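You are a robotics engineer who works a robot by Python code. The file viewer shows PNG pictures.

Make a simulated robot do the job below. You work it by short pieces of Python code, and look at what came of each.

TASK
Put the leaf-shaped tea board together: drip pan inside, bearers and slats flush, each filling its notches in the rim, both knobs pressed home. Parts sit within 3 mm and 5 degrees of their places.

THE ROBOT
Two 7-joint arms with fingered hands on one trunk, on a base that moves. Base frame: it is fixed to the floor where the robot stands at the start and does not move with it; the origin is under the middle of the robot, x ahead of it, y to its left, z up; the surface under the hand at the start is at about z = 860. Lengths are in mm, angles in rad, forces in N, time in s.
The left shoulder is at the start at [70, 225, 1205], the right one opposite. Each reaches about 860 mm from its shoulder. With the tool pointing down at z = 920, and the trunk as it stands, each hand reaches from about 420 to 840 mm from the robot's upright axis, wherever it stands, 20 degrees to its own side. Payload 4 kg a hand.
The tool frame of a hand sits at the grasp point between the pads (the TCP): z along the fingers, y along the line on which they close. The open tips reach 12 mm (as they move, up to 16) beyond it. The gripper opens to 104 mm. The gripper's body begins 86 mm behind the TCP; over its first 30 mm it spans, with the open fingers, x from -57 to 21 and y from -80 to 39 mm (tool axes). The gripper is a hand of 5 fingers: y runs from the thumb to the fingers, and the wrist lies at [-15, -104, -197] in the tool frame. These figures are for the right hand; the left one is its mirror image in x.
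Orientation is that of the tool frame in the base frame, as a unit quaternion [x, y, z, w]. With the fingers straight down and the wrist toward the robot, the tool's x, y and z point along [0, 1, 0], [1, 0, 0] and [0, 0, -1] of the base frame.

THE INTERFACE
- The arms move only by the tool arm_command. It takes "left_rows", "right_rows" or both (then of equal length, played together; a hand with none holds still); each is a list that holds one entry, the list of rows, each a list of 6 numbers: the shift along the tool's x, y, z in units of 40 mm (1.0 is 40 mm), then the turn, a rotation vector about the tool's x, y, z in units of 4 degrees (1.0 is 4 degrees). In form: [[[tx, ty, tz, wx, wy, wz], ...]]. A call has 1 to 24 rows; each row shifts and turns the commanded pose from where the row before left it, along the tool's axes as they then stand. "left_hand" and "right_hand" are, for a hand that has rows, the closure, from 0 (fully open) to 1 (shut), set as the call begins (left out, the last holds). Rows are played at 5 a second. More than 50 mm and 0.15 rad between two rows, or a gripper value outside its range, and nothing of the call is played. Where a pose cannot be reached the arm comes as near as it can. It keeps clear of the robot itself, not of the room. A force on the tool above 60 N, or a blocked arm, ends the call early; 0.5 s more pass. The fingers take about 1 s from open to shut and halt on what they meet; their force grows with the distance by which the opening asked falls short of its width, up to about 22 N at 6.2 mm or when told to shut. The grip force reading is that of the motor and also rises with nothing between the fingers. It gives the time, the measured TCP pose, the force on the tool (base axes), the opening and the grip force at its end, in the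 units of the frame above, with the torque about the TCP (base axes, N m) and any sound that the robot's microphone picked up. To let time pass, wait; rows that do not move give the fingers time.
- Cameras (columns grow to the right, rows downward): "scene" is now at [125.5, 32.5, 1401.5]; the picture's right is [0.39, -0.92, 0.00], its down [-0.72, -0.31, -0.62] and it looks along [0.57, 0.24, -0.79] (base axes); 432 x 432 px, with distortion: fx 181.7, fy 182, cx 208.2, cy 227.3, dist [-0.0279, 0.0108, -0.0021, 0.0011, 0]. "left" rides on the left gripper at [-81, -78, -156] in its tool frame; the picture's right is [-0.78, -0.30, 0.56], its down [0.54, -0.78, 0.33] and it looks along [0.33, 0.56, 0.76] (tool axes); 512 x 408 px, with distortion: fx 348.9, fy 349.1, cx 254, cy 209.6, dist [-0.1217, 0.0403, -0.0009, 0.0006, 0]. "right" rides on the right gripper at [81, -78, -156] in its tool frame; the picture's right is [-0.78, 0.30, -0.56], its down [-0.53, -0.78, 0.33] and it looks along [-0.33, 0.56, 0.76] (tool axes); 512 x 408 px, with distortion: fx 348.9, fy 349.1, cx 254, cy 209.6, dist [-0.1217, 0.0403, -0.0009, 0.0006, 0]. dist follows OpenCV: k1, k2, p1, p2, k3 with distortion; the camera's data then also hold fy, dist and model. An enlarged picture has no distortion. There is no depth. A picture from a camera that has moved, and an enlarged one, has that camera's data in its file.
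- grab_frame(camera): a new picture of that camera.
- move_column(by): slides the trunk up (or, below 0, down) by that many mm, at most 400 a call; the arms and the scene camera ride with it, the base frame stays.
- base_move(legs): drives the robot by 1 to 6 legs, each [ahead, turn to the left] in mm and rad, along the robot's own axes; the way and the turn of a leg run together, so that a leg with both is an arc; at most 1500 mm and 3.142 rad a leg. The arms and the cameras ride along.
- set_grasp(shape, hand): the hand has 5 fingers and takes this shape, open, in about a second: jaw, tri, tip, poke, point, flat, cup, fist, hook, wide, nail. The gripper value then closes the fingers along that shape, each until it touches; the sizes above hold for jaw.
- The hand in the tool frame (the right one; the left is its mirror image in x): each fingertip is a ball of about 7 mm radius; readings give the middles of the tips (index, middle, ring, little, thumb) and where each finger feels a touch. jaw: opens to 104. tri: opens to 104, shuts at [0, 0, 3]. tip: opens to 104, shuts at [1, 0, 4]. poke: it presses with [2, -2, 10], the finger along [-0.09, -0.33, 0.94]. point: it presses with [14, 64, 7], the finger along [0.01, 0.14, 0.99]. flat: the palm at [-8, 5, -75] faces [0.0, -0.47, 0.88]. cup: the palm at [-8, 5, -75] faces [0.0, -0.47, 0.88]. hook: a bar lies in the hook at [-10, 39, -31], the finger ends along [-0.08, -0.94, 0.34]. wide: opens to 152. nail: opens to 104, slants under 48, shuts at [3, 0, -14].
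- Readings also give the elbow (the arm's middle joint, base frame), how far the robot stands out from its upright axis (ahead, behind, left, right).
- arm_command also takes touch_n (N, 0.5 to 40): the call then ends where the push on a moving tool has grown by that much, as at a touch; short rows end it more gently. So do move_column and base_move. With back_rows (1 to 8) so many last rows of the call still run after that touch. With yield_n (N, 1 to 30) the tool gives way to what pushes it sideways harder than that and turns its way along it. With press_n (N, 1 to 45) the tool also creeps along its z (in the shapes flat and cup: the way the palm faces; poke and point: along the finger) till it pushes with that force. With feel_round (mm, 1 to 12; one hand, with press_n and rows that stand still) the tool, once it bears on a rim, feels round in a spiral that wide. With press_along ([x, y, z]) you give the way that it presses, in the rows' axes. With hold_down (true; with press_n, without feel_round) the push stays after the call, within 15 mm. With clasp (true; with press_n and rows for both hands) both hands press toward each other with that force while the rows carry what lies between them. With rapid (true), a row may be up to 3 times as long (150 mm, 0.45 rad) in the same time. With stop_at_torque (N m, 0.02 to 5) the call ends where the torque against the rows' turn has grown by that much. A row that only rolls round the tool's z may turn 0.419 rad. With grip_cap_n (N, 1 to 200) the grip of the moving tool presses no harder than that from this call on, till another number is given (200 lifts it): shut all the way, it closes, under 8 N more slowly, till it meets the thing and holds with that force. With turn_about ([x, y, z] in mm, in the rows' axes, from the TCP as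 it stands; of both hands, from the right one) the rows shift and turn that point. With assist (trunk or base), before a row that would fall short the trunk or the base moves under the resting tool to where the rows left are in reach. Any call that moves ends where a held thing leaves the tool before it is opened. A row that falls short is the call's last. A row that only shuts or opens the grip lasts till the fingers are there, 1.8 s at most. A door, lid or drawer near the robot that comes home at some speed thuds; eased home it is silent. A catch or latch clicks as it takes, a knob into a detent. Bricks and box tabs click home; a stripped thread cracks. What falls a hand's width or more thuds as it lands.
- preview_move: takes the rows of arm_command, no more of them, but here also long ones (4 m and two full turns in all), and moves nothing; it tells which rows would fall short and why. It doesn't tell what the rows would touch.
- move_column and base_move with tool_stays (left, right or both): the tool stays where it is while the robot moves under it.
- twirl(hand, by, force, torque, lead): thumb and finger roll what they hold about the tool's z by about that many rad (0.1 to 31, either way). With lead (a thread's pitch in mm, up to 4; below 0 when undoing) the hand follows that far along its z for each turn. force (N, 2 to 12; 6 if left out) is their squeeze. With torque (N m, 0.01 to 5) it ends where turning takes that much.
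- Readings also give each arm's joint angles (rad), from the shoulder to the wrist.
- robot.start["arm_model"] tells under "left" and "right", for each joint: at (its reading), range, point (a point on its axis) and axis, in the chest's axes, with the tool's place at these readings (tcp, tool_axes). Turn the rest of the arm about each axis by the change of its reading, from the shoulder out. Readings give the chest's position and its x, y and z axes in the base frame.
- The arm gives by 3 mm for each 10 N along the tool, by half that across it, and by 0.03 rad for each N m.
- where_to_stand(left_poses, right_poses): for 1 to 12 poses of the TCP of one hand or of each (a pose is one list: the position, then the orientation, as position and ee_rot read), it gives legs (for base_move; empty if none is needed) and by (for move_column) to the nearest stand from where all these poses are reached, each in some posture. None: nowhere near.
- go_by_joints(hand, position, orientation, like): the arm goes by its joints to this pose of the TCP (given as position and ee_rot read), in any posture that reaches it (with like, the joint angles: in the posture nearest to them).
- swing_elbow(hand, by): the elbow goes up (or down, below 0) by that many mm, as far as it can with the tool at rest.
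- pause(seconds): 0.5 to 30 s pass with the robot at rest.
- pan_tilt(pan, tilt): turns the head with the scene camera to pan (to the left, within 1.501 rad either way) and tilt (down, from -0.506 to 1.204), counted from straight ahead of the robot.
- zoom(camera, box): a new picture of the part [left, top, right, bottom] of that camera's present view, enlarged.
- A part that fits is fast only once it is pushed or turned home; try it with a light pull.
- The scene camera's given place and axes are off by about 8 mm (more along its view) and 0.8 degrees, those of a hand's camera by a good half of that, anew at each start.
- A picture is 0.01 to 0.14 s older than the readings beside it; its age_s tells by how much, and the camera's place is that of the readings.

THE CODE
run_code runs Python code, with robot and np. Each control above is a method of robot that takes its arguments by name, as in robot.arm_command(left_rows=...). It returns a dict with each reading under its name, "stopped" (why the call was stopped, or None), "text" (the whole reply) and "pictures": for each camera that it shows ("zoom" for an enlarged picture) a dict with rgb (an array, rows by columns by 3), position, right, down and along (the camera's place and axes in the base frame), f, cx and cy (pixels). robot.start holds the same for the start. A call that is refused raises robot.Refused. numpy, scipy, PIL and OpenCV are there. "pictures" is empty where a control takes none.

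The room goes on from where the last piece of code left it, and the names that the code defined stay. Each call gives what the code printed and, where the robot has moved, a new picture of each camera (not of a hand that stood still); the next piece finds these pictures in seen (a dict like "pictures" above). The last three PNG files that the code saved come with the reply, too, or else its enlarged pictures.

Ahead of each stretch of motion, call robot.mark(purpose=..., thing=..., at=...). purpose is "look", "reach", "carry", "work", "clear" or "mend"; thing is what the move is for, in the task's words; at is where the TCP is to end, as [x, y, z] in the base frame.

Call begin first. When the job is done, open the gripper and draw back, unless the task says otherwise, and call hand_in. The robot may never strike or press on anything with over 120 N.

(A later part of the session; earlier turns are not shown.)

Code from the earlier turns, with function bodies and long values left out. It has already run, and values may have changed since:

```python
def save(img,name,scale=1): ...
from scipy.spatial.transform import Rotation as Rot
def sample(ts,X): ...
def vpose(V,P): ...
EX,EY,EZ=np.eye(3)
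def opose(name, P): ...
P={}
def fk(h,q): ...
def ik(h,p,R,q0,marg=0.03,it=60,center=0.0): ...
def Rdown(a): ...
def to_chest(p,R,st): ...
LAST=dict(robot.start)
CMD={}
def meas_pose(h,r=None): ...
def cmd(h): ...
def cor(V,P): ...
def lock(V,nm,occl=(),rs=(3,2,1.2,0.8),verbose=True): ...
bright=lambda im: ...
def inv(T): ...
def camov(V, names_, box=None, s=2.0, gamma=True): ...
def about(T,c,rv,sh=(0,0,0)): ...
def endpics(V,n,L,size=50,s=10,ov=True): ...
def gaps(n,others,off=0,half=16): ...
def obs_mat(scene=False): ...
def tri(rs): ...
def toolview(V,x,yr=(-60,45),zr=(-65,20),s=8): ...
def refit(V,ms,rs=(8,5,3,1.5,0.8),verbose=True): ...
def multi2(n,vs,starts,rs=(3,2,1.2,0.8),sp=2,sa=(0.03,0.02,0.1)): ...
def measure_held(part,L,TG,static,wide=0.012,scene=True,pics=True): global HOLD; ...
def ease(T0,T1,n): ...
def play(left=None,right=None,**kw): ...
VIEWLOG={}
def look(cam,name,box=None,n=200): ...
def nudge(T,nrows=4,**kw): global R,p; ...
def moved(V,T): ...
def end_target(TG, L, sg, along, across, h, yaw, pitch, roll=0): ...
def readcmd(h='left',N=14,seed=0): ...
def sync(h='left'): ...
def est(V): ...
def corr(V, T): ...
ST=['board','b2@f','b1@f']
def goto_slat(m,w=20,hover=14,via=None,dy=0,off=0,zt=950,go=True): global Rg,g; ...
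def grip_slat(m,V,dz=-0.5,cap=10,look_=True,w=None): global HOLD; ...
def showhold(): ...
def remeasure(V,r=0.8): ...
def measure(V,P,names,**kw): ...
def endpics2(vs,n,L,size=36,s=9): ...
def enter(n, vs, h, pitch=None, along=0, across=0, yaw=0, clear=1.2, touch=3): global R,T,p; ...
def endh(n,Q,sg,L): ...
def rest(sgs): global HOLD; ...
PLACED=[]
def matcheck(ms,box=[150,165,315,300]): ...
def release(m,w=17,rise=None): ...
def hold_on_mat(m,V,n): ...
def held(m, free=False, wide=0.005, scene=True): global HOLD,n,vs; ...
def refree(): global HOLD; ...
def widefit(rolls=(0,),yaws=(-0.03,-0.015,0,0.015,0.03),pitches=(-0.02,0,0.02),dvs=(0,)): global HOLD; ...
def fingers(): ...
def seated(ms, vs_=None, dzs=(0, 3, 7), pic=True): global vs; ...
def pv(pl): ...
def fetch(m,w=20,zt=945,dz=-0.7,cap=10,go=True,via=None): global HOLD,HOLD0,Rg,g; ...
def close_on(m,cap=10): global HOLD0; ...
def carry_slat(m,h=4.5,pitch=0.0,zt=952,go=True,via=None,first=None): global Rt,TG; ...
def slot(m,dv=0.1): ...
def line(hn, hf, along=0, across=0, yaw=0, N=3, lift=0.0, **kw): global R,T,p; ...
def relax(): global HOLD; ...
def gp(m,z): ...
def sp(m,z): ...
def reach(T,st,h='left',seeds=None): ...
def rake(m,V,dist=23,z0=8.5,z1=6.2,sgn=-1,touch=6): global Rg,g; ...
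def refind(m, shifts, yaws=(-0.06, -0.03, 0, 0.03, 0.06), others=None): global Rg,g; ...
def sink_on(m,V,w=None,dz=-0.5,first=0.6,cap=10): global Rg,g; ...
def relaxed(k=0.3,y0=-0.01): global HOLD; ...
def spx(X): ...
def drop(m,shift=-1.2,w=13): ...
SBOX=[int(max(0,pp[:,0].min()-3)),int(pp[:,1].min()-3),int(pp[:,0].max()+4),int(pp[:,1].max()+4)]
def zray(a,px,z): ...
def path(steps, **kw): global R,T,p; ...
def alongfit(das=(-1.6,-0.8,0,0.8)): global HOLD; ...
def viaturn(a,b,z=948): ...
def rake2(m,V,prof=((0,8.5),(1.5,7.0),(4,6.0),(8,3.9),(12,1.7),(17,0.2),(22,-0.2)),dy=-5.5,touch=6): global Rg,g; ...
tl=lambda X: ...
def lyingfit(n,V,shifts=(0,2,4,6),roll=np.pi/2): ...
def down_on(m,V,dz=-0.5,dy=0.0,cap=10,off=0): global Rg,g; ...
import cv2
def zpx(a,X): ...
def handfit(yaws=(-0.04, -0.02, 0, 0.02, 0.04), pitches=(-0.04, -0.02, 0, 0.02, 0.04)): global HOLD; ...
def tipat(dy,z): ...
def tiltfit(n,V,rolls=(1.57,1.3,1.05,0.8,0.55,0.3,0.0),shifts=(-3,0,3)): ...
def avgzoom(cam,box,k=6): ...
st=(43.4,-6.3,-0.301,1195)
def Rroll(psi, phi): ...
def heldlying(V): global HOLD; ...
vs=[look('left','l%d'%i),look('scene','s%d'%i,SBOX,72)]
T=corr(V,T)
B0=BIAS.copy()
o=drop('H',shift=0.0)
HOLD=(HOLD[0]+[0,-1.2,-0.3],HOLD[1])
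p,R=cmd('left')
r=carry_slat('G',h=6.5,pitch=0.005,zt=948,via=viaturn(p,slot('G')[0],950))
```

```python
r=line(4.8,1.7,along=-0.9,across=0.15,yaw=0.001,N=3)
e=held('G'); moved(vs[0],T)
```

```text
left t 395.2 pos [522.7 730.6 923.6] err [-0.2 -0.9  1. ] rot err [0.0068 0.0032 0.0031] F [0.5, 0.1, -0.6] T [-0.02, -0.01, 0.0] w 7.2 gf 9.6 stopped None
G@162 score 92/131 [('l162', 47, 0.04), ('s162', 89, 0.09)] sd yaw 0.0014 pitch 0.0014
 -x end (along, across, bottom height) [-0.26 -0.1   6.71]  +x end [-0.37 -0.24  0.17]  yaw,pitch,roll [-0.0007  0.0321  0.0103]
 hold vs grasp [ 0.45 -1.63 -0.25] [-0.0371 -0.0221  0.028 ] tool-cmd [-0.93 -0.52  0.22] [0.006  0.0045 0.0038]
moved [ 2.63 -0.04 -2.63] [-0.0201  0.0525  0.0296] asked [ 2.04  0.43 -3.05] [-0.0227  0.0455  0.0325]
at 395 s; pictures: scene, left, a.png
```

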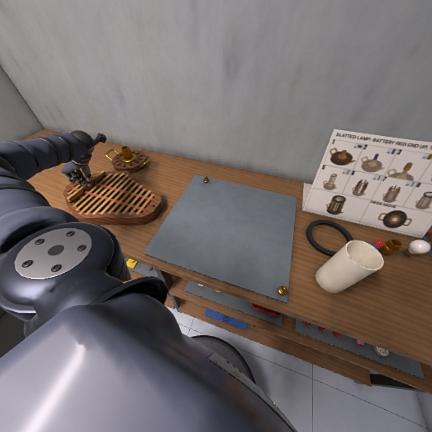

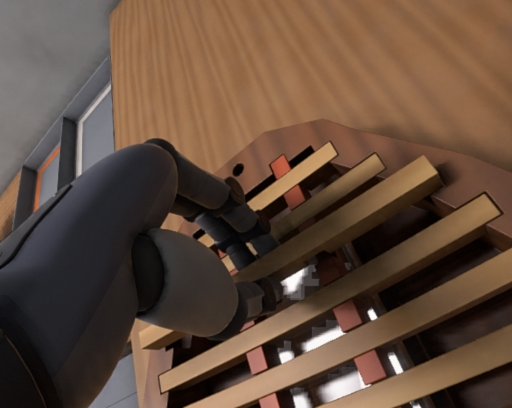

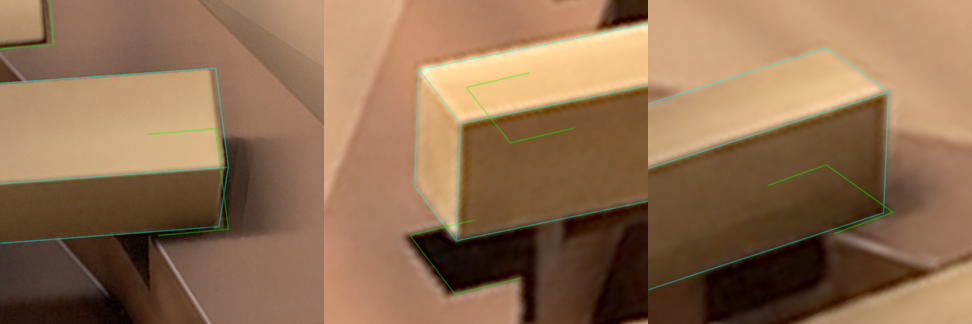

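```python
r=path([(-0.25,0.45,0.1,0.001,0),(-0.25,0.5,-1.5,0.001,-0.003),(-0.2,0.45,-3.2,0.001,-0.010)],touch_n=2.5)
e=held('G'); moved(vs[0],T)
```

```text
left t 396.3 pos [521.2 732.  920.5] err [-1.4  0.   1. ] rot err [0.0025 0.0031 0.0001] F [0.1, 1.4, -0.7] T [0.03, -0.03, -0.01] w 7.3 gf 10.1 stopped None
G@163 score 90/124 [('l163', 47, 0.04), ('s163', 78, 0.09)] sd yaw 0.0014 pitch 0.0014
 -x end (along, across, bottom height) [-0.53 -0.42  1.71]  +x end [-0.55  1.27 -0.15]  yaw,pitch,roll [0.0083 0.0091 0.009 ]
 hold vs grasp [ 0.16 -1.51 -0.32] [-0.028  -0.0341  0.0302] tool-cmd [-1.52 -0.51  0.69] [0.0021 0.0031 0.0026]
moved [-0.86  0.5  -2.71] [-0.0039 -0.0111 -0.0002] asked [-0.27  0.45 -3.19] [-0.    -0.01   0.001]
at 396 s; pictures: scene, a.png
```

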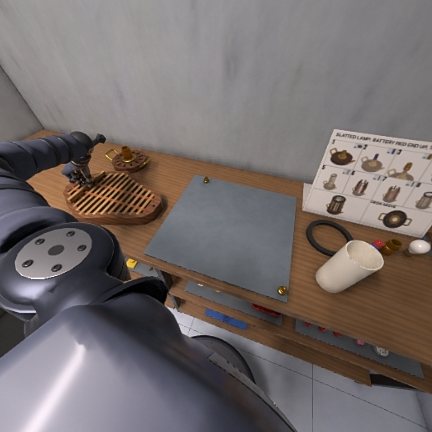

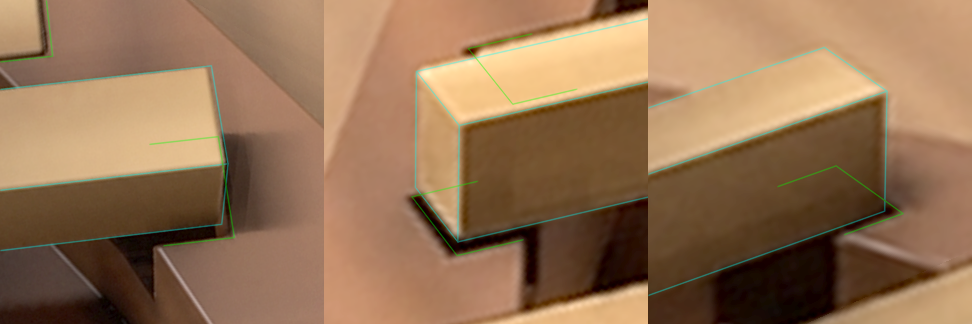

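```python
r=path([(0,-0.2,0.3,-0.002,0),(0,-0.35,0.2,-0.004,0.001),(0,-0.35,-0.5,-0.004,0.003)],touch_n=3)
e=held('G'); moved(vs[0],T)
```

```text
left t 397.0 pos [521.3 732.  920.3] err [-1.3  0.4  1.4] rot err [0.0027 0.0001 0.0041] F [-0.1, -0.1, -0.2] T [0.0, -0.01, 0.0] w 7.3 gf 9.7 stopped None
G@164 score 91/125 [('l164', 46, 0.04), ('s164', 78, 0.08)] sd yaw 0.0014 pitch 0.0014
 -x end (along, across, bottom height) [-0.39 -0.28  1.36]  +x end [-0.4   1.21 -0.19]  yaw,pitch,roll [0.0073 0.0076 0.011 ]
 hold vs grasp [ 0.19 -1.55 -0.39] [-0.0289 -0.0358  0.0321] tool-cmd [-1.41 -0.1   0.94] [0.0023 0.0003 0.0065]
moved [ 0.15  0.05 -0.26] [ 0.0001  0.0002 -0.0002] asked [ 0.02 -0.35 -0.5 ] [ 0.     0.003 -0.004]
at 397 s; pictures: scene, a.png
```

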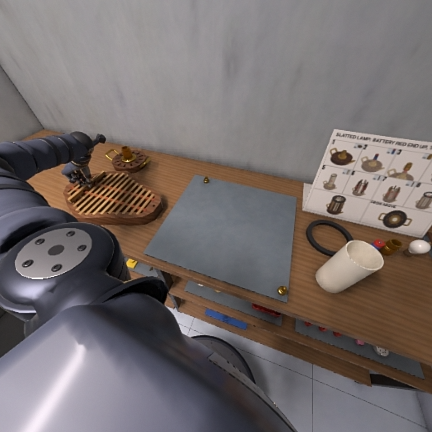

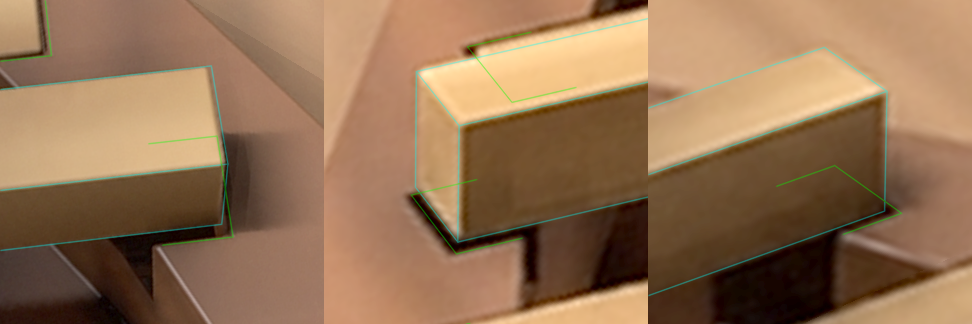

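```python
r=path([(0,-0.25,0.3,-0.003,0),(0,-0.4,0.2,-0.006,0.002),(0,-0.4,-0.5,-0.006,0.004)],touch_n=3)
e=held('G'); moved(vs[0],T)
```

```text
left t 398.0 pos [522.7 730.7 917.8] err [ 0.  -0.5 -0.6] rot err [ 0.0007 -0.0039  0.0002] F [0.5, 0.4, 0.5] T [0.02, 0.01, -0.01] w 7.3 gf 9.3 stopped None
G@165 score 87/132 [('l165', 46, 0.04), ('s165', 88, 0.11)] sd yaw 0.0015 pitch 0.0014
 -x end (along, across, bottom height) [ 0.23 -0.63  0.14]  +x end [ 0.22 -0.04 -2.09]  yaw,pitch,roll [0.0029 0.0109 0.0111]
 hold vs grasp [ 0.24 -1.55 -0.39] [-0.0239 -0.0321  0.0329] tool-cmd [-0.7  -0.46 -0.11] [ 0.0017 -0.0042  0.0032]
moved [ 0.71 -0.81 -1.56] [-0.0009 -0.0005 -0.0092] asked [ 0.02 -0.4  -0.5 ] [ 0.     0.004 -0.006]
at 398 s; pictures: scene, a.png
```

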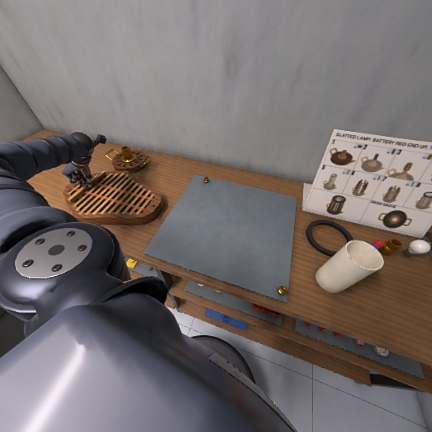

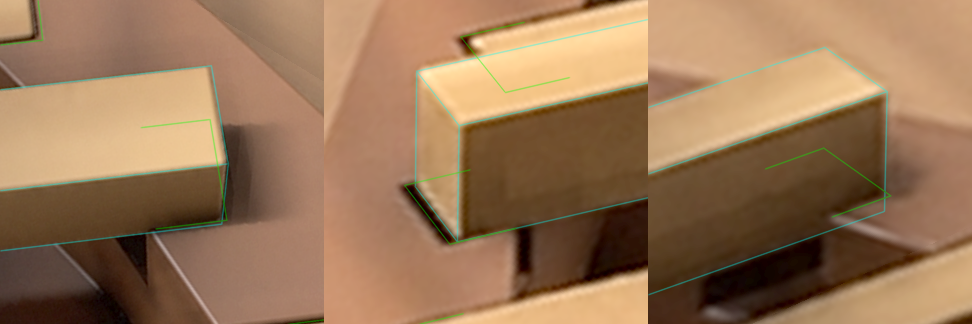

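```python
r=path([(-0.25,0.5,0.0,0,0),(-0.3,0.55,-1.2,0,-0.004),(-0.3,0.5,-2.6,0,-0.008)],touch_n=3)
e=held('G'); moved(vs[0],T)
```

```text
left t 399.0 pos [522.4 731.1 917.1] err [ 0.1 -0.6  1.3] rot err [0.0003 0.0041 0.0002] F [0.4, 0.5, 0.1] T [0.0, -0.02, -0.01] w 7.3 gf 10.3 stopped None
G@166 score 90/133 [('l166', 45, 0.04), ('s166', 88, 0.13)] sd yaw 0.0014 pitch 0.0015
 -x end (along, across, bottom height) [-0.03  0.34 -2.31]  +x end [-0.04  0.75 -4.71]  yaw,pitch,roll [0.002  0.0118 0.0119]
 hold vs grasp [ 0.01 -1.45 -0.16] [-0.0251 -0.032   0.0342] tool-cmd [-0.83 -0.2   0.17] [0.0008 0.0045 0.0034]
moved [-0.47  0.77 -2.31] [-0.0004  0.0007  0.0002] asked [-0.35  0.5  -2.6 ] [-0.    -0.008  0.   ]
at 399 s; pictures: scene, a.png
```

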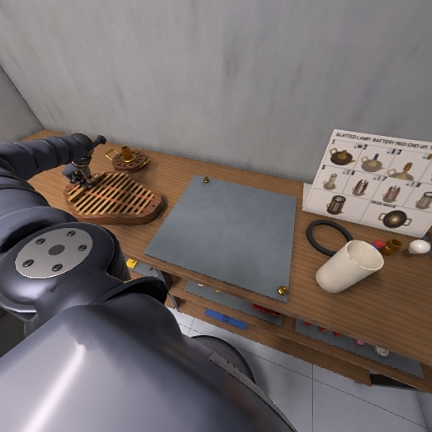

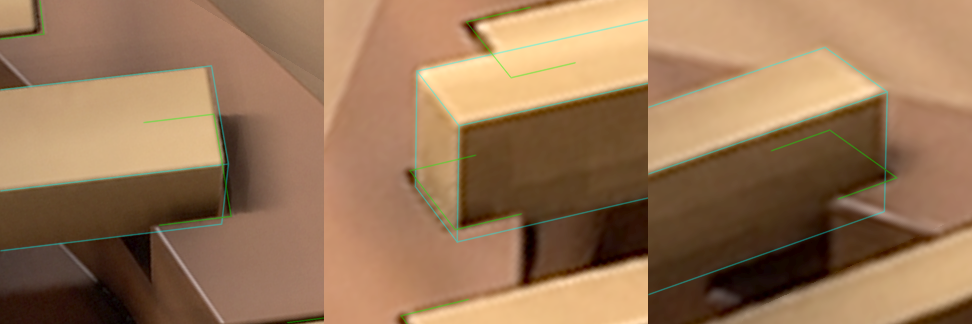

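```python
r=path([(0,-0.2,-1.2,0,-0.005),(0,-0.3,-2.6,0,-0.009)],touch_n=2.5)
o=drop('G',shift=0.0)
k1=avgzoom('scene',[192,165,222,195]); k2=avgzoom('scene',[268,275,298,305])
save(np.concatenate([bright(k1['rgb']),bright(k2['rgb'])],1),'b.png',1.5)
```

```text
left t 399.8 pos [521.5 730.2 913.7] err [-0.8 -1.2  0.4] rot err [0.0021 0.0031 0.0041] F [0.2, -0.4, -1.2] T [0.01, 0.01, -0.01] w 7.3 gf 9.9 stopped None
left t 401.5 pos [521.  730.8 930.2] err [-1.3 -0.6  0.9] rot err [0.0021 0.0031 0.0041] F [0.7, -0.1, -0.5] T [0.02, -0.02, 0.02] w 12.2 gf 0.0 stopped None
grip_width: 12.2 | gripper_force: 0.0 | shape: tri | fingertips: [[-9.3, 12.7, 3.6], [9.4, 13.2, 4.2], [24.8, -7.8, -58.5], [35.7, -8.0, -64.2], [-0.5, -15.5, 2.8]] | 
G score 57/78 top at near end [ 0.1 -0.1  1.7] far end [ 0.1 -0.3  2.1]
at 402 s; pictures: scene, left, a.png, b.png
```

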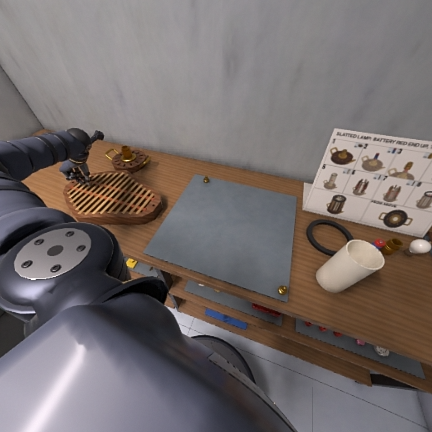

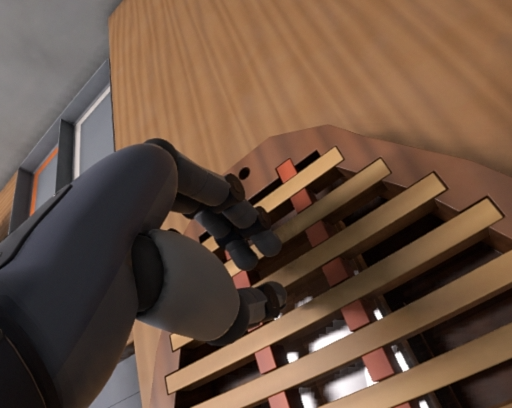

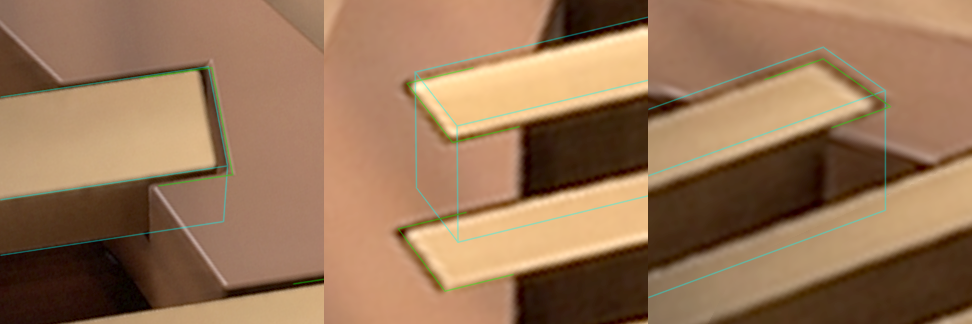

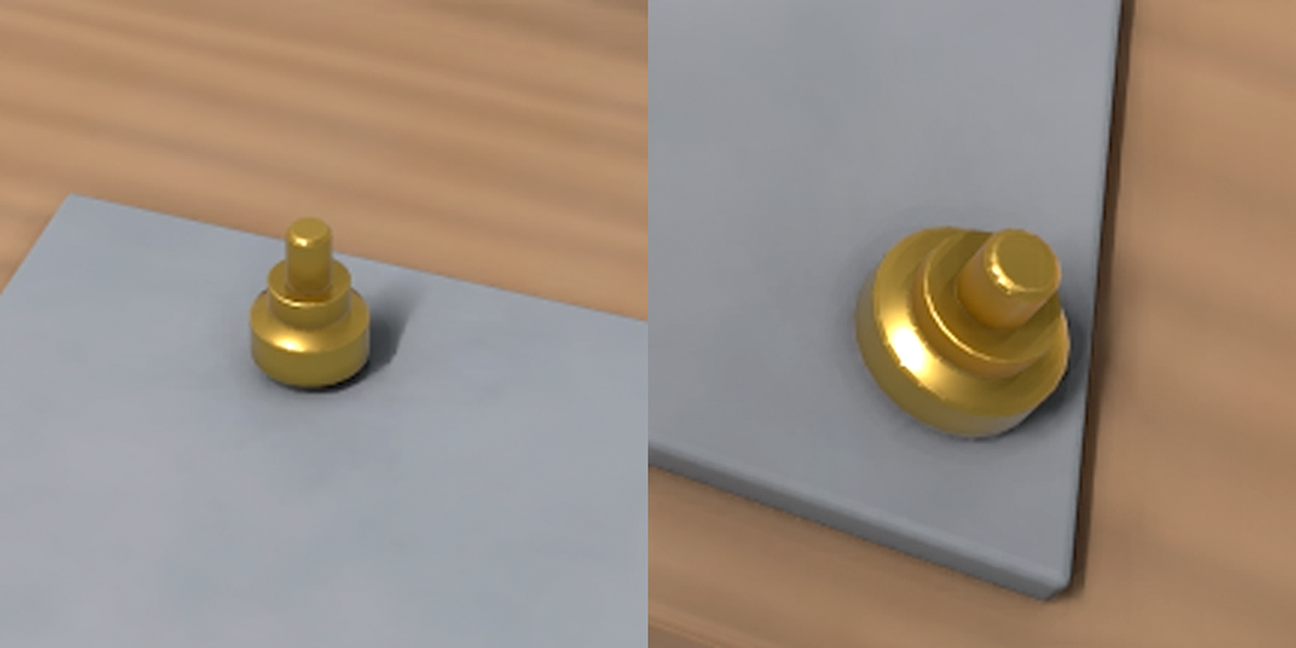

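```python
o=seated(['G'],vs_=vs,dzs=(-0.7,0))
save(camov(vs[1],[],SBOX,8.0),'b.png')
```

```text
G score 56/78 top at near end [-0.2  0.5 -0.1] far end [-0.2  0.6 -0.1]
at 402 s; pictures: a.png, b.png
```

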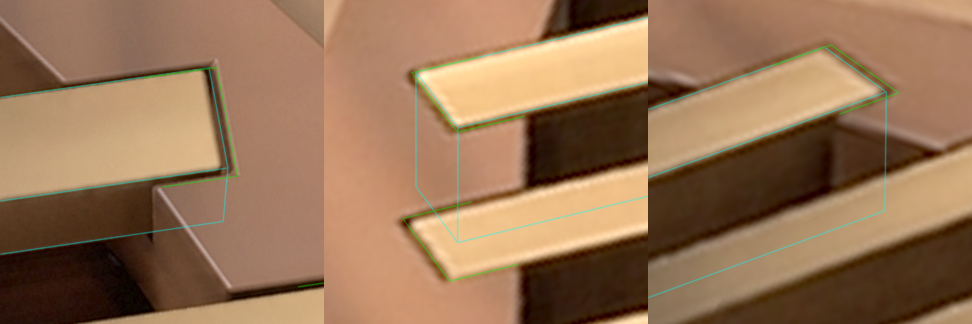

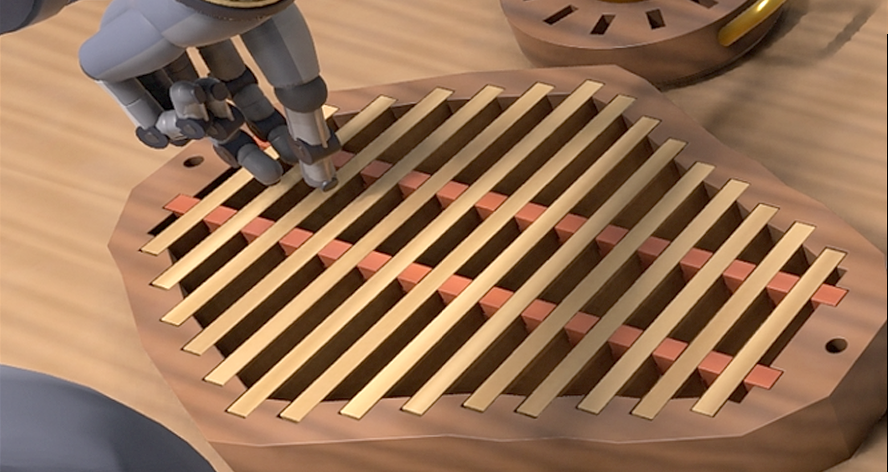

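```python
PROF=[(10,0),(13,2.7),(13,10.8),(9,16.6),(9,21.9),(5,21.9),(5,33),(4,34)]
def kview(V,c,ax,size=56,s=8,prof=None,ov=True,extra=()):
    # straightened picture of a knob with its base at c and its axis ax, with the model's rings drawn in
    pos,Rc=vpose(V,P); ax=np.array(ax,float); X=np.array(c)+ax*17; v=X-pos; d=np.linalg.norm(v); v/=d
    e1=np.cross(v,EZ); e1/=np.linalg.norm(e1); e2=np.cross(v,e1)
    gg=np.arange(-size/2,size/2,1/s); im=bright(sample(cor(V,P),X+gg[None,:,None]*e1+gg[:,None,None]*e2)); o=im.copy()
    b1=np.cross(ax,[0.3,0.5,0.1]); b1/=np.linalg.norm(b1); b2=np.cross(ax,b1); th=np.linspace(0,2*np.pi,49)
    def px(Y):
        w=(Y-pos)/((Y-pos)@v)[...,None]*d; return (np.stack([w@e1+size/2,w@e2+size/2],-1)*s*16).astype(np.int32)
    for r_,z in (prof or PROF): cv2.polylines(o,[px(np.array(c)+ax*z+r_*(np.cos(th)[:,None]*b1+np.sin(th)[:,None]*b2))],False,(0,255,255),1,cv2.LINE_AA,4)
    for Y,r_ in extra: cv2.polylines(o,[px(np.array(Y)+r_*(np.cos(th)[:,None]*e1+np.sin(th)[:,None]*e2))],False,(255,0,255),1,cv2.LINE_AA,4)
    return cv2.addWeighted(im,0.55,o,0.45,0) if ov else im
VS=look('scene','sk',[52,160,305,305],60); lock(VS,ST+PLACED,rs=(2.5,1.5,0.8))
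print([(v['name']) for k,v in VIEWLOG.items() if 114<=int(v['name'][1:])<=120 or int(v['name'][1:]) in (64,69)])
byname={v['name']:v for v in VIEWLOG.values()}
K1=np.array([785,297,P['matz']]); K2=np.array([408,-108,P['matz']])
save(np.concatenate([np.concatenate([kview(VS,K1,EZ),kview(VS,K2,EZ)],1),np.concatenate([kview(byname['l69'],K1,EZ),kview(byname['l119'],K2,EZ)],1)],0),'a.png')
```

```text
n 307 med|e| 0.116 inl 0.91
sk [ 3.000e-04 -5.000e-04 -1.000e-04  1.357e-01  4.201e-01  1.338e-01] []
['l64', 'l69', 'l114', 'l115', 'l116', 'l117', 'l118', 'l119', 'l120']
at 402 s; pictures: a.png
```

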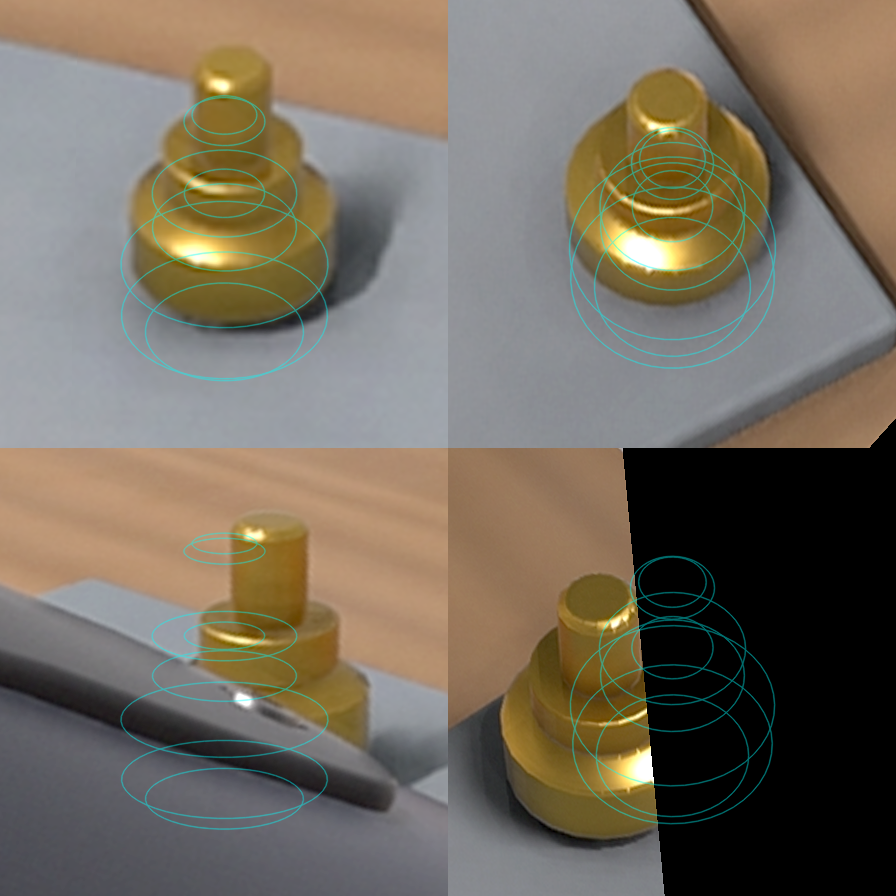

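```python
import inspect
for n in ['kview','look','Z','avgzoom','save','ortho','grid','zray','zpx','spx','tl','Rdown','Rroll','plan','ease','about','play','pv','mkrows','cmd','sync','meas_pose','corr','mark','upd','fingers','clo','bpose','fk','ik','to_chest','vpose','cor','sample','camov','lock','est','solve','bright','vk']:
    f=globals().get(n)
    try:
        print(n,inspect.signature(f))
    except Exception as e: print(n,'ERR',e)
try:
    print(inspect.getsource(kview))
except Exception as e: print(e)
print(K1,K2,PROF)
print(type(VS), VS.keys() if hasattr(VS,'keys') else '')
print(list(byname.keys())[-20:])
S=robot.grab_frame(camera='scene')['pictures']['scene']
save(S['rgb'],'s.png',2)
```

```text
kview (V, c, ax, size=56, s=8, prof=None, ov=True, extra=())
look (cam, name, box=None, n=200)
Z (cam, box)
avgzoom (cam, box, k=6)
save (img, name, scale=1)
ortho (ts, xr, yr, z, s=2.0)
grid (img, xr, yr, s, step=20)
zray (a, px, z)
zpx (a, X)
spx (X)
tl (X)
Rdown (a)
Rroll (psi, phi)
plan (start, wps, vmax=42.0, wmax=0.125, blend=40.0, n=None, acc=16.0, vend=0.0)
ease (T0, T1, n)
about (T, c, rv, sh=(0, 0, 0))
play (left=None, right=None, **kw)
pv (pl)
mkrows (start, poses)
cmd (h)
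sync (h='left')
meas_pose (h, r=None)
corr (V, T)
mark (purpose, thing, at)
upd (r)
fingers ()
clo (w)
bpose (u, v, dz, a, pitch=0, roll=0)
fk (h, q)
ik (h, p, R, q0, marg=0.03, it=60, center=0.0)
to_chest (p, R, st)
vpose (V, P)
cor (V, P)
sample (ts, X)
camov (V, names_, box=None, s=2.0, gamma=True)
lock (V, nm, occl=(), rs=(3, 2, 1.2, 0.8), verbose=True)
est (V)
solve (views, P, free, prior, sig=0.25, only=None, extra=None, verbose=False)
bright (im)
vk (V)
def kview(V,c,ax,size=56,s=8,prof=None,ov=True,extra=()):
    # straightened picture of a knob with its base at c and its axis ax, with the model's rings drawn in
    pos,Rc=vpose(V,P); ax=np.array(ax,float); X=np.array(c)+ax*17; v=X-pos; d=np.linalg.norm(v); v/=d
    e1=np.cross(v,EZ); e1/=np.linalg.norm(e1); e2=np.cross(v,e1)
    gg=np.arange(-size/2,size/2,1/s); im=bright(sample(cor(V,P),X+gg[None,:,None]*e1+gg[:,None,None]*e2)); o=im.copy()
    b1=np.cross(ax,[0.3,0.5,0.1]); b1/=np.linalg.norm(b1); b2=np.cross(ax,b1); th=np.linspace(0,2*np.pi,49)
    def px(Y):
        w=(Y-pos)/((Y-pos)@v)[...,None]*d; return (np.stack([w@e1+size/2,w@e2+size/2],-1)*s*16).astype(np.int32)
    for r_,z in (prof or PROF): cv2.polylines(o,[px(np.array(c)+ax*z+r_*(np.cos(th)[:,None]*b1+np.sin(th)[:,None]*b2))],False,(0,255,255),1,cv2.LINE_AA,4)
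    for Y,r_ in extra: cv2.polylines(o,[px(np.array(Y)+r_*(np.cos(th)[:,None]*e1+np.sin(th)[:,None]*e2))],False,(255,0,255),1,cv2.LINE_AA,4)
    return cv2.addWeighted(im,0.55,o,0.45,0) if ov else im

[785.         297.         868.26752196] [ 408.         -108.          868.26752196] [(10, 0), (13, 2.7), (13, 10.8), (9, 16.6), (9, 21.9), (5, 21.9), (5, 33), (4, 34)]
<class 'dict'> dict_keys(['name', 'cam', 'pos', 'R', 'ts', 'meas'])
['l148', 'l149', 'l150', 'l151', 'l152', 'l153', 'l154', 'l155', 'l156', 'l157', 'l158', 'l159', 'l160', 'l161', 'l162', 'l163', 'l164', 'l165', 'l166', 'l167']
at 402 s; pictures: s.png
```

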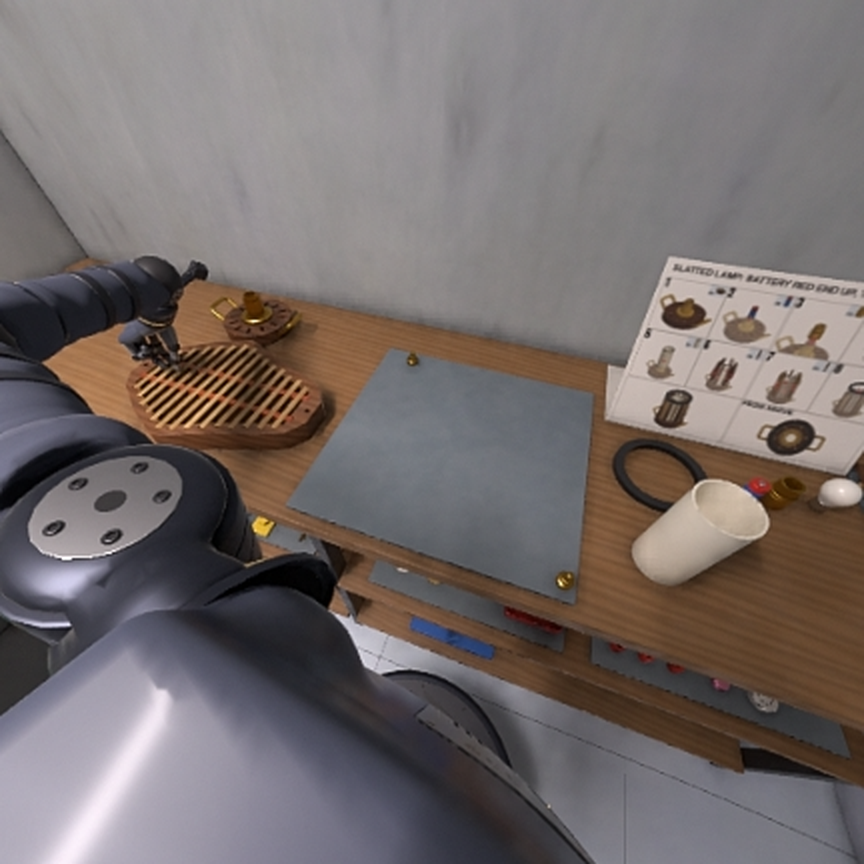

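```python
zt=K1[2]
K1=np.array([795.5,299.5,zt]); K2=np.array([415.5,-111.5,zt])
rows=[]
for ov in (False,True):
    rows.append(np.hstack([kview(byname['l69'],K1,EZ,ov=ov),kview(VS,K1,EZ,ov=ov),kview(byname['l119'],K2,EZ,ov=ov),kview(VS,K2,EZ,ov=ov)]))
save(np.vstack(rows),'k.png')
for V in (byname['l69'],byname['l119'],VS): print(V['name'],vpose(V,P)[0].round(1))
```

```text
l69 [ 505.4   -8.2 1040.5]
l119 [ 507.8   22.1 1086.1]
sk [ 163.5   15.5 1404.6]
at 402 s; pictures: k.png
```

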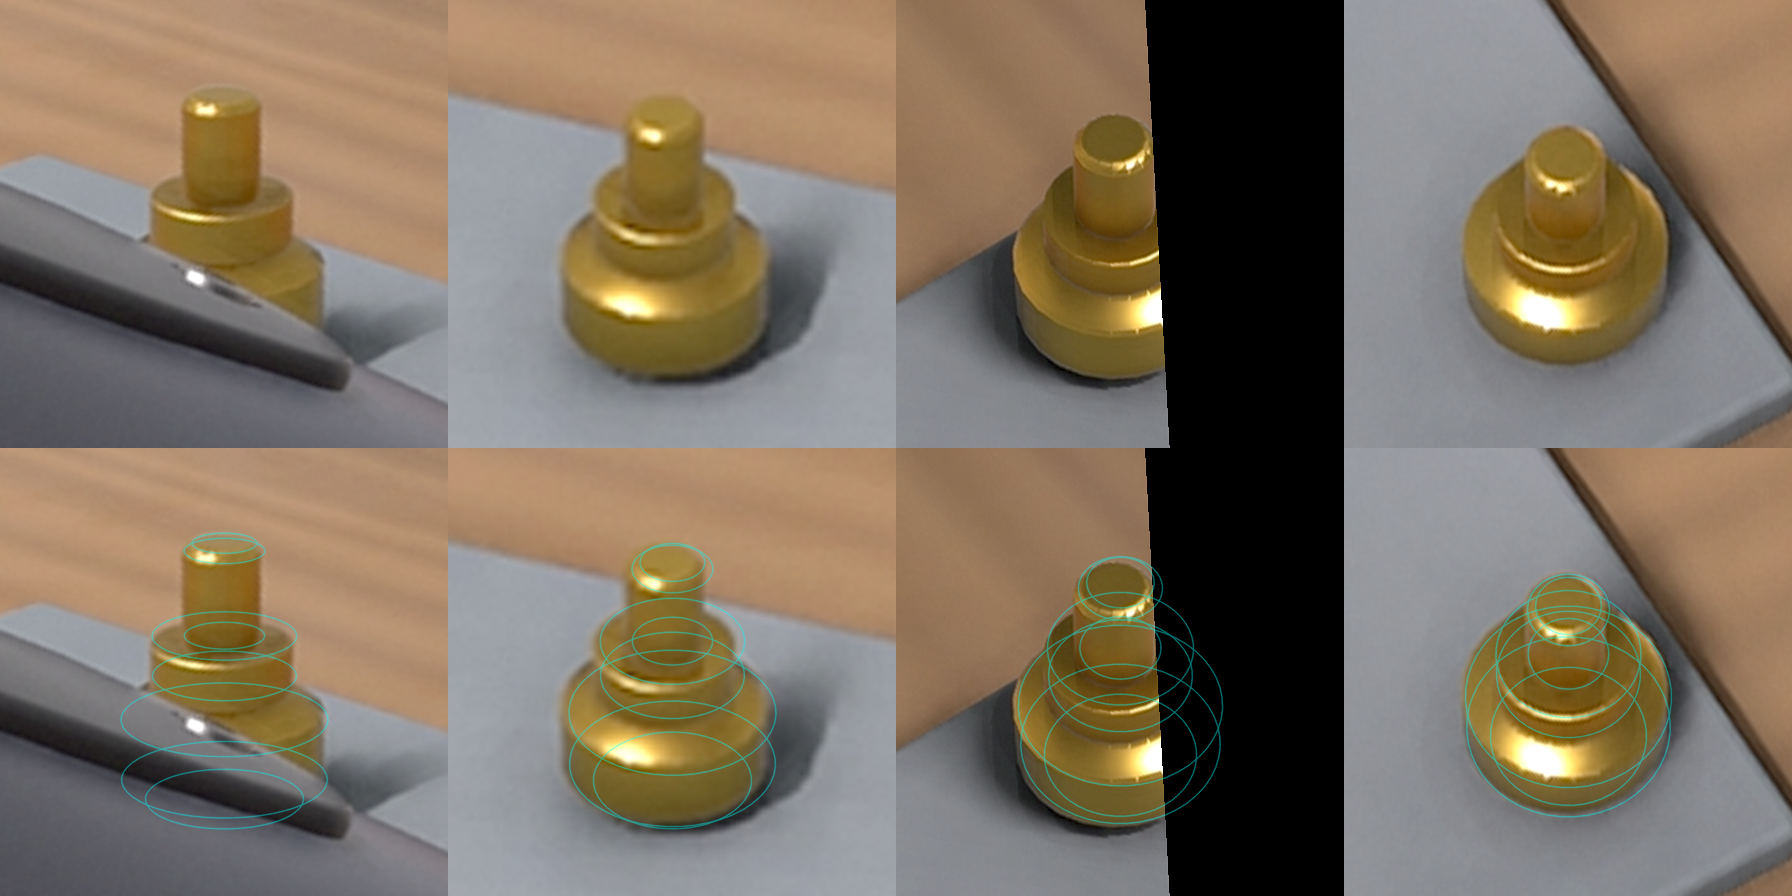

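```python
K1=np.array([795.6,300.2,zt]); K2=np.array([416.2,-111.4,zt])
print(LAST['text'][:3000])
am=robot.start['arm_model']
for h in ('left','right'):
    js=am[h]['joints'] if isinstance(am[h],dict) and 'joints' in am[h] else am[h]
    print(h,js)
q=LAST['right_joint angles']
r_=fk('right',q); print(type(r_),[np.round(x,2) for x in r_])
print(ik('right',*to_chest(K2+[0,0,33],Rdown(0.3),st),q))
print(CMD.keys())
```

```text
clock: 401.5
left_position: [521.0, 730.8, 930.2]
left_ee_rot: [-0.029, 0.999, 0.007, -0.017]
left_contact_force: [0.7, -0.1, -0.5]
left_ft_torque: [0.02, -0.02, 0.02]
left_grip_width: 12.2
left_gripper_force: 0.0
left_shape: tri
left_fingertips: [[-9.3, 12.7, 3.6], [9.4, 13.2, 4.2], [24.8, -7.8, -58.5], [35.7, -8.0, -64.2], [-0.5, -15.5, 2.8]]
left_joint angles: [1.405, 1.742, -1.724, 1.152, 1.035, -1.225, 1.524]
left_elbow: [239.7, 509.9, 1208.8]
right_position: [322.6, -407.3, 1163.6]
right_ee_rot: [0.805, 0.593, 0.0, 0.001]
right_contact_force: [-0.1, 0.1, 0.3]
right_ft_torque: [0.02, 0.0, 0.0]
right_grip_width: 103.9
right_gripper_force: 0.0
right_shape: jaw
right_fingertips: [[5.9, 58.3, 3.4], [-11.6, 58.9, 3.5], [-27.8, 59.0, 0.1], [-42.9, 56.9, -18.5], [-0.2, -58.7, 2.6]]
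right_joint angles: [1.74, 1.44, -1.079, 2.375, 1.545, -1.628, 0.92]
right_elbow: [-0.0, -570.9, 1225.9]
left joints allow a turn about the tool's z of: [1.745, -0.873]
trunk travel left (down, up): [-703.0, 237.0]
robot x, y, heading: [44.7, -4.5, -0.302]
stands out: [461.0, 270.0, 895.0, 620.0]
chest position: [43.7, -6.4, 1204.7]
chest axes: [[0.955, -0.2966, -0.0001], [0.2966, 0.955, -0.0001], [0.0001, 0.0001, 1.0]]
head pan, tilt: [0.7, 0.904]
left {'at': [0.0185, 1.33745, 0.68574, 2.04727, 1.42384, -1.69646, 0.32393], 'range': [[-1.15192, 2.96706], [-0.40143, 2.56563], [-2.56563, 2.56563], [0.03491, 2.51327], [-2.86234, 2.86234], [-2.00713, 2.00713], [-3.00197, 3.00197]], 'point': [[69.8, 154.8, 0.1], [69.8, 224.8, 0.1], [70.2, 321.1, -22.7], [86.5, 548.8, -63.5], [160.6, 536.0, 4.3], [302.9, 469.3, 144.7], [336.0, 469.3, 100.8]], 'axis': [[0.0, -1.0, -0.0002], [0.9998, 0.0, 0.0187], [-0.0043, -0.973, 0.2309], [0.6472, -0.1788, -0.741], [-0.6754, 0.3163, -0.6662], [-0.2549, -0.9478, -0.1915], [-0.6019, 0.0005, 0.7985]], 'slides': [False, False, False, False, False, False, False], 'tcp': [407.4, 454.2, -52.5], 'tool_axes': [[0.0008, 1.0, -0.0001], [1.0, -0.0008, 0.0002], [0.0002, -0.0001, -1.0]]}
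right {'at': [1.6619, 0.19251, -1.16623, 1.97432, 1.13708, -2.0101, 1.57027], 'range': [[-1.15192, 2.96706], [-0.40143, 2.56563], [-2.56563, 2.56563], [0.03491, 2.51327], [-2.86234, 2.86234], [-2.00713, 2.00713], [-3.00197, 3.00197]], 'point': [[69.8, -155.2, 0.0], [69.8, -225.2, 0.0], [166.6, -244.2, 8.9], [395.1, -270.4, 37.7], [388.8, -177.0, 76.3], [334.9, 13.7, 148.1], [368.0, 13.7, 104.1]], 'axis': [[0.0, -1.0, -0.0002], [0.0912, 0.0002, -0.9958], [0.9774, -0.1914, 0.0895], [-0.1588, -0.3866, 0.9085], [-0.2558, 0.9049, 0.3403], [0.7986, -0.0006, 0.6019], [0.6019, 0.0005, -0.7986]], 'slides': [False, False, False, False, False, False, False], 'tcp': [439.4, 28.8, -49.2], 'tool_axes': [[-0.0002, 1.0, 0.0005], [1.0, 0.0002, 0.0001], [0.0001, 0.0005, -1.0]]}
<class 'tuple'> [array([ 384.29, -300.9 ,  -41.99]), array([[ 0.,  1., -0.],
       [ 1., -0.,  0.],
       [ 0., -0., -1.]]), array([[  69.8 , -155.2 ,    0.  ],
       [  69.8 , -225.2 ,   -0.  ],
       [  82.48, -323.41,    2.19],
       [ 127.75, -550.08,   19.44],
       [ 185.47, -483.39,   69.19],
       [ 280.25, -316.11,  155.55],
       [ 313.24, -316.06,  111.47]]), array([[ 0.  , -1.  , -0.  ],
       [ 0.17,  0.  , -0.99],
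       [ 0.13, -0.99,  0.02],
       [-0.61, -0.06,  0.79],
       [ 0.45,  0.79,  0.41],
       [ 0.64, -0.61,  0.48],
       [ 0.6 ,  0.  , -0.8 ]])]
(array([ 1.28125799,  0.50836999, -1.66046995,  2.27314722,  0.61982171,
       -1.32977935,  1.25611538]), np.float64(0.0008265692685555995), array([[ 6.98000000e+01, -1.55200000e+02,  0.00000000e+00],
       [ 6.98052012e+01, -2.25200000e+02, -1.00203165e-03],
       [ 1.52719449e+02, -2.73449746e+02, -2.46513468e+01],
       [ 3.54815454e+02, -3.68504807e+02, -8.66986694e+01],
       [ 3.52852281e+02, -2.67560110e+02, -9.44138512e+01],
       [ 3.09508139e+02, -6.12975630e+01, -9.64106146e+01],
       [ 3.36807140e+02, -4.25955639e+01, -1.40417543e+02]]))
dict_keys(['left', 'right'])
at 402 s; pictures: none, as the robot has not moved
```

```python
RNG=np.array(am['left']['range'])
def marg(q): return np.minimum(q-RNG[:,0],RNG[:,1]-q)
def fromchest(X,st_):
    c,s=np.cos(st_[2]),np.sin(st_[2]); return np.array(X)@np.array([[c,s,0],[-s,c,0],[0,0,1]])+[st_[0],st_[1],st_[3]]
def track(h,poses,q0,st_,center=0.02):
    q=np.array(q0); out=[]
    for T in poses:
        q,e,pts=ik(h,*to_chest(T[0],T[1],st_),q,center=center); out.append((q.copy(),e,fromchest(pts,st_)))
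    return out
def summ(o): 
    return dict(err=round(max(x[1] for x in o),2),marg=round(min(marg(x[0]).min() for x in o),2),q=o[-1][0].round(2),elbow=o[-1][2][3].round(0),w=o[-1][2][5].round(0),w2=o[-1][2][6].round(0))
def Raxis(az,el,roll):
    # tool z at azimuth az and elevation el; roll 0: tool y up
    z=np.array([np.cos(el)*np.cos(az),np.cos(el)*np.sin(az),np.sin(el)]); x=np.array([-np.sin(az),np.cos(az),0]); y=np.cross(z,x)
    return np.stack([x,y,z],1)@Rot.from_rotvec([0,0,roll]).as_matrix()
st=(43.6,-6.3,-0.301,1200)
qR=LAST['right_joint angles']; qL=LAST['left_joint angles']
TR0=meas_pose('right'); TL0=meas_pose('left')
print(Raxis(0,-np.pi/2,0).round(2),Rdown(0).round(2))
for az in (0.7,1.0,1.3,1.6):
  for name,yaw,roll,zz in (('up',az,0,1070),('down',az-np.pi,np.pi,980),('cob',az-np.pi/2,np.pi/2,980)):
    Tp=(K2+[0,0,33],Rdown(yaw)); Th=(np.array([480,30,zz]),Raxis(az,0,roll))
    o1=track('right',ease(TR0,Tp,15),qR,st); o2=track('right',ease(Tp,Th,15),o1[-1][0],st)
    a=summ(o1); print(az,name,'pick',a['err'],a['marg'],a['q'],'| ho',summ(o2), Th[1][:,1].round(1))
```

```text
[[ 0.  1.  0.]
 [ 1.  0.  0.]
 [ 0.  0. -1.]] [[-0.  1.  0.]
 [ 1.  0.  0.]
 [ 0.  0. -1.]]
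0.7 up pick 14.47 0.03 [ 1.42  0.59 -1.78  2.21  0.81 -0.93  0.85] | ho {'err': np.float64(0.0), 'marg': np.float64(0.19), 'q': array([-0.02, -0.06, -0.68,  1.92, -0.83,  0.41,  0.93]), 'elbow': array([  61., -212.,  871.]), 'w': array([ 339., -109.,  966.]), 'w2': array([372., -80., 999.])} [0. 0. 1.]
0.7 down pick 81.91 0.03 [ 2.13 -0.37 -2.54  1.47  2.71 -1.34  2.97] | ho {'err': np.float64(80.69), 'marg': np.float64(0.03), 'q': array([ 2.32, -0.37, -2.54,  2.15,  2.83,  0.72,  2.97]), 'elbow': array([ 305., -187., 1394.]), 'w': array([ 337., -104., 1096.]), 'w2': array([ 367.,  -73., 1063.])} [ 0. -0. -1.]
0.7 cob pick 22.76 0.03 [ 1.66  0.01 -1.97  2.04  1.14 -1.74  2.64] | ho {'err': np.float64(0.01), 'marg': np.float64(0.12), 'q': array([ 0.2 ,  0.09, -1.27,  1.95, -1.12, -1.03,  2.73]), 'elbow': array([ 109., -273.,  877.]), 'w': array([262., -17., 965.]), 'w2': array([317., -14., 965.])} [ 0.6 -0.8  0. ]
1.0 up pick 5.7 0.03 [ 1.33  0.62 -1.66  2.13  1.1  -0.85  0.3 ] | ho {'err': np.float64(0.0), 'marg': np.float64(0.32), 'q': array([ 0.57,  0.33, -1.19,  1.81,  0.52,  0.51,  0.17]), 'elbow': array([ 188., -382.,  937.]), 'w': array([ 386., -144.,  966.]), 'w2': array([ 410., -107.,  999.])} [0. 0. 1.]
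1.0 down pick 50.34 0.03 [ 2.12 -0.37 -2.49  1.55  2.49 -1.29  2.97] | ho {'err': np.float64(48.73), 'marg': np.float64(0.03), 'q': array([ 2.03, -0.02, -2.42,  2.09,  2.8 ,  0.48,  2.41]), 'elbow': array([ 338., -312., 1334.]), 'w': array([ 361., -128., 1085.]), 'w2': array([ 385.,  -91., 1051.])} [ 0. -0. -1.]
1.0 cob pick 24.59 0.03 [ 1.61  0.11 -1.95  2.14  0.93 -1.7   2.37] | ho {'err': np.float64(0.0), 'marg': np.float64(0.22), 'q': array([ 0.12,  0.17, -1.05,  2.02, -0.76, -0.58,  2.45]), 'elbow': array([  80., -294.,  876.]), 'w': array([285., -80., 965.]), 'w2': array([337., -60., 965.])} [ 0.8 -0.5  0. ]
1.3 up pick 0.0 0.04 [ 1.19  0.6  -1.47  2.02  1.38 -0.97 -0.25] | ho {'err': np.float64(0.0), 'marg': np.float64(0.31), 'q': array([ 0.25, -0.09, -0.52,  1.63,  2.2 , -0.98, -1.6 ]), 'elbow': array([ 149., -234.,  887.]), 'w': array([ 442., -164.,  965.]), 'w2': array([ 453., -122.,  999.])} [0. 0. 1.]
1.3 down pick 26.55 0.03 [ 2.1  -0.37 -2.38  1.63  2.23 -1.3   2.97] | ho {'err': np.float64(24.57), 'marg': np.float64(0.03), 'q': array([ 1.84,  0.21, -2.24,  1.93,  2.3 ,  0.02,  2.48]), 'elbow': array([ 331., -389., 1273.]), 'w': array([ 413., -156., 1085.]), 'w2': array([ 425., -114., 1051.])} [ 0. -0. -1.]
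1.3 cob pick 27.16 0.03 [ 1.54  0.24 -1.92  2.22  0.74 -1.6   2.06] | ho {'err': np.float64(0.0), 'marg': np.float64(0.22), 'q': array([ 0.28,  0.29, -1.02,  1.98, -0.12, -0.33,  2.07]), 'elbow': array([ 114., -347.,  895.]), 'w': array([ 327., -132.,  965.]), 'w2': array([370., -99., 965.])} [ 1.  -0.3  0. ]
1.6 up pick 0.0 0.06 [ 1.18  0.55 -1.43  1.9   1.62 -1.08 -0.66] | ho {'err': np.float64(0.0), 'marg': np.float64(0.27), 'q': array([ 0.43, -0.13, -0.51,  1.38,  2.28, -1.26, -1.5 ]), 'elbow': array([ 203., -237.,  911.]), 'w': array([ 501., -167.,  965.]), 'w2': array([ 499., -123.,  999.])} [0. 0. 1.]
1.6 down pick 13.91 0.03 [ 2.1  -0.37 -2.32  1.76  1.98 -1.28  2.97] | ho {'err': np.float64(1.0), 'marg': np.float64(0.03), 'q': array([ 1.26,  0.37, -1.54,  1.72,  1.9 , -0.79,  2.31]), 'elbow': array([ 300., -427., 1103.]), 'w': array([ 471., -168., 1085.]), 'w2': array([ 469., -124., 1051.])} [ 0.  0. -1.]
1.6 cob pick 26.62 0.03 [ 1.49  0.37 -1.88  2.26  0.64 -1.43  1.72] | ho {'err': np.float64(0.0), 'marg': np.float64(0.25), 'q': array([ 0.66,  0.44, -1.28,  1.85,  0.66, -0.06,  1.67]), 'elbow': array([ 192., -417.,  962.]), 'w': array([ 381., -170.,  965.]), 'w2': array([ 413., -125.,  965.])} [1. 0. 0.]
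at 402 s; pictures: none, as the robot has not moved
```

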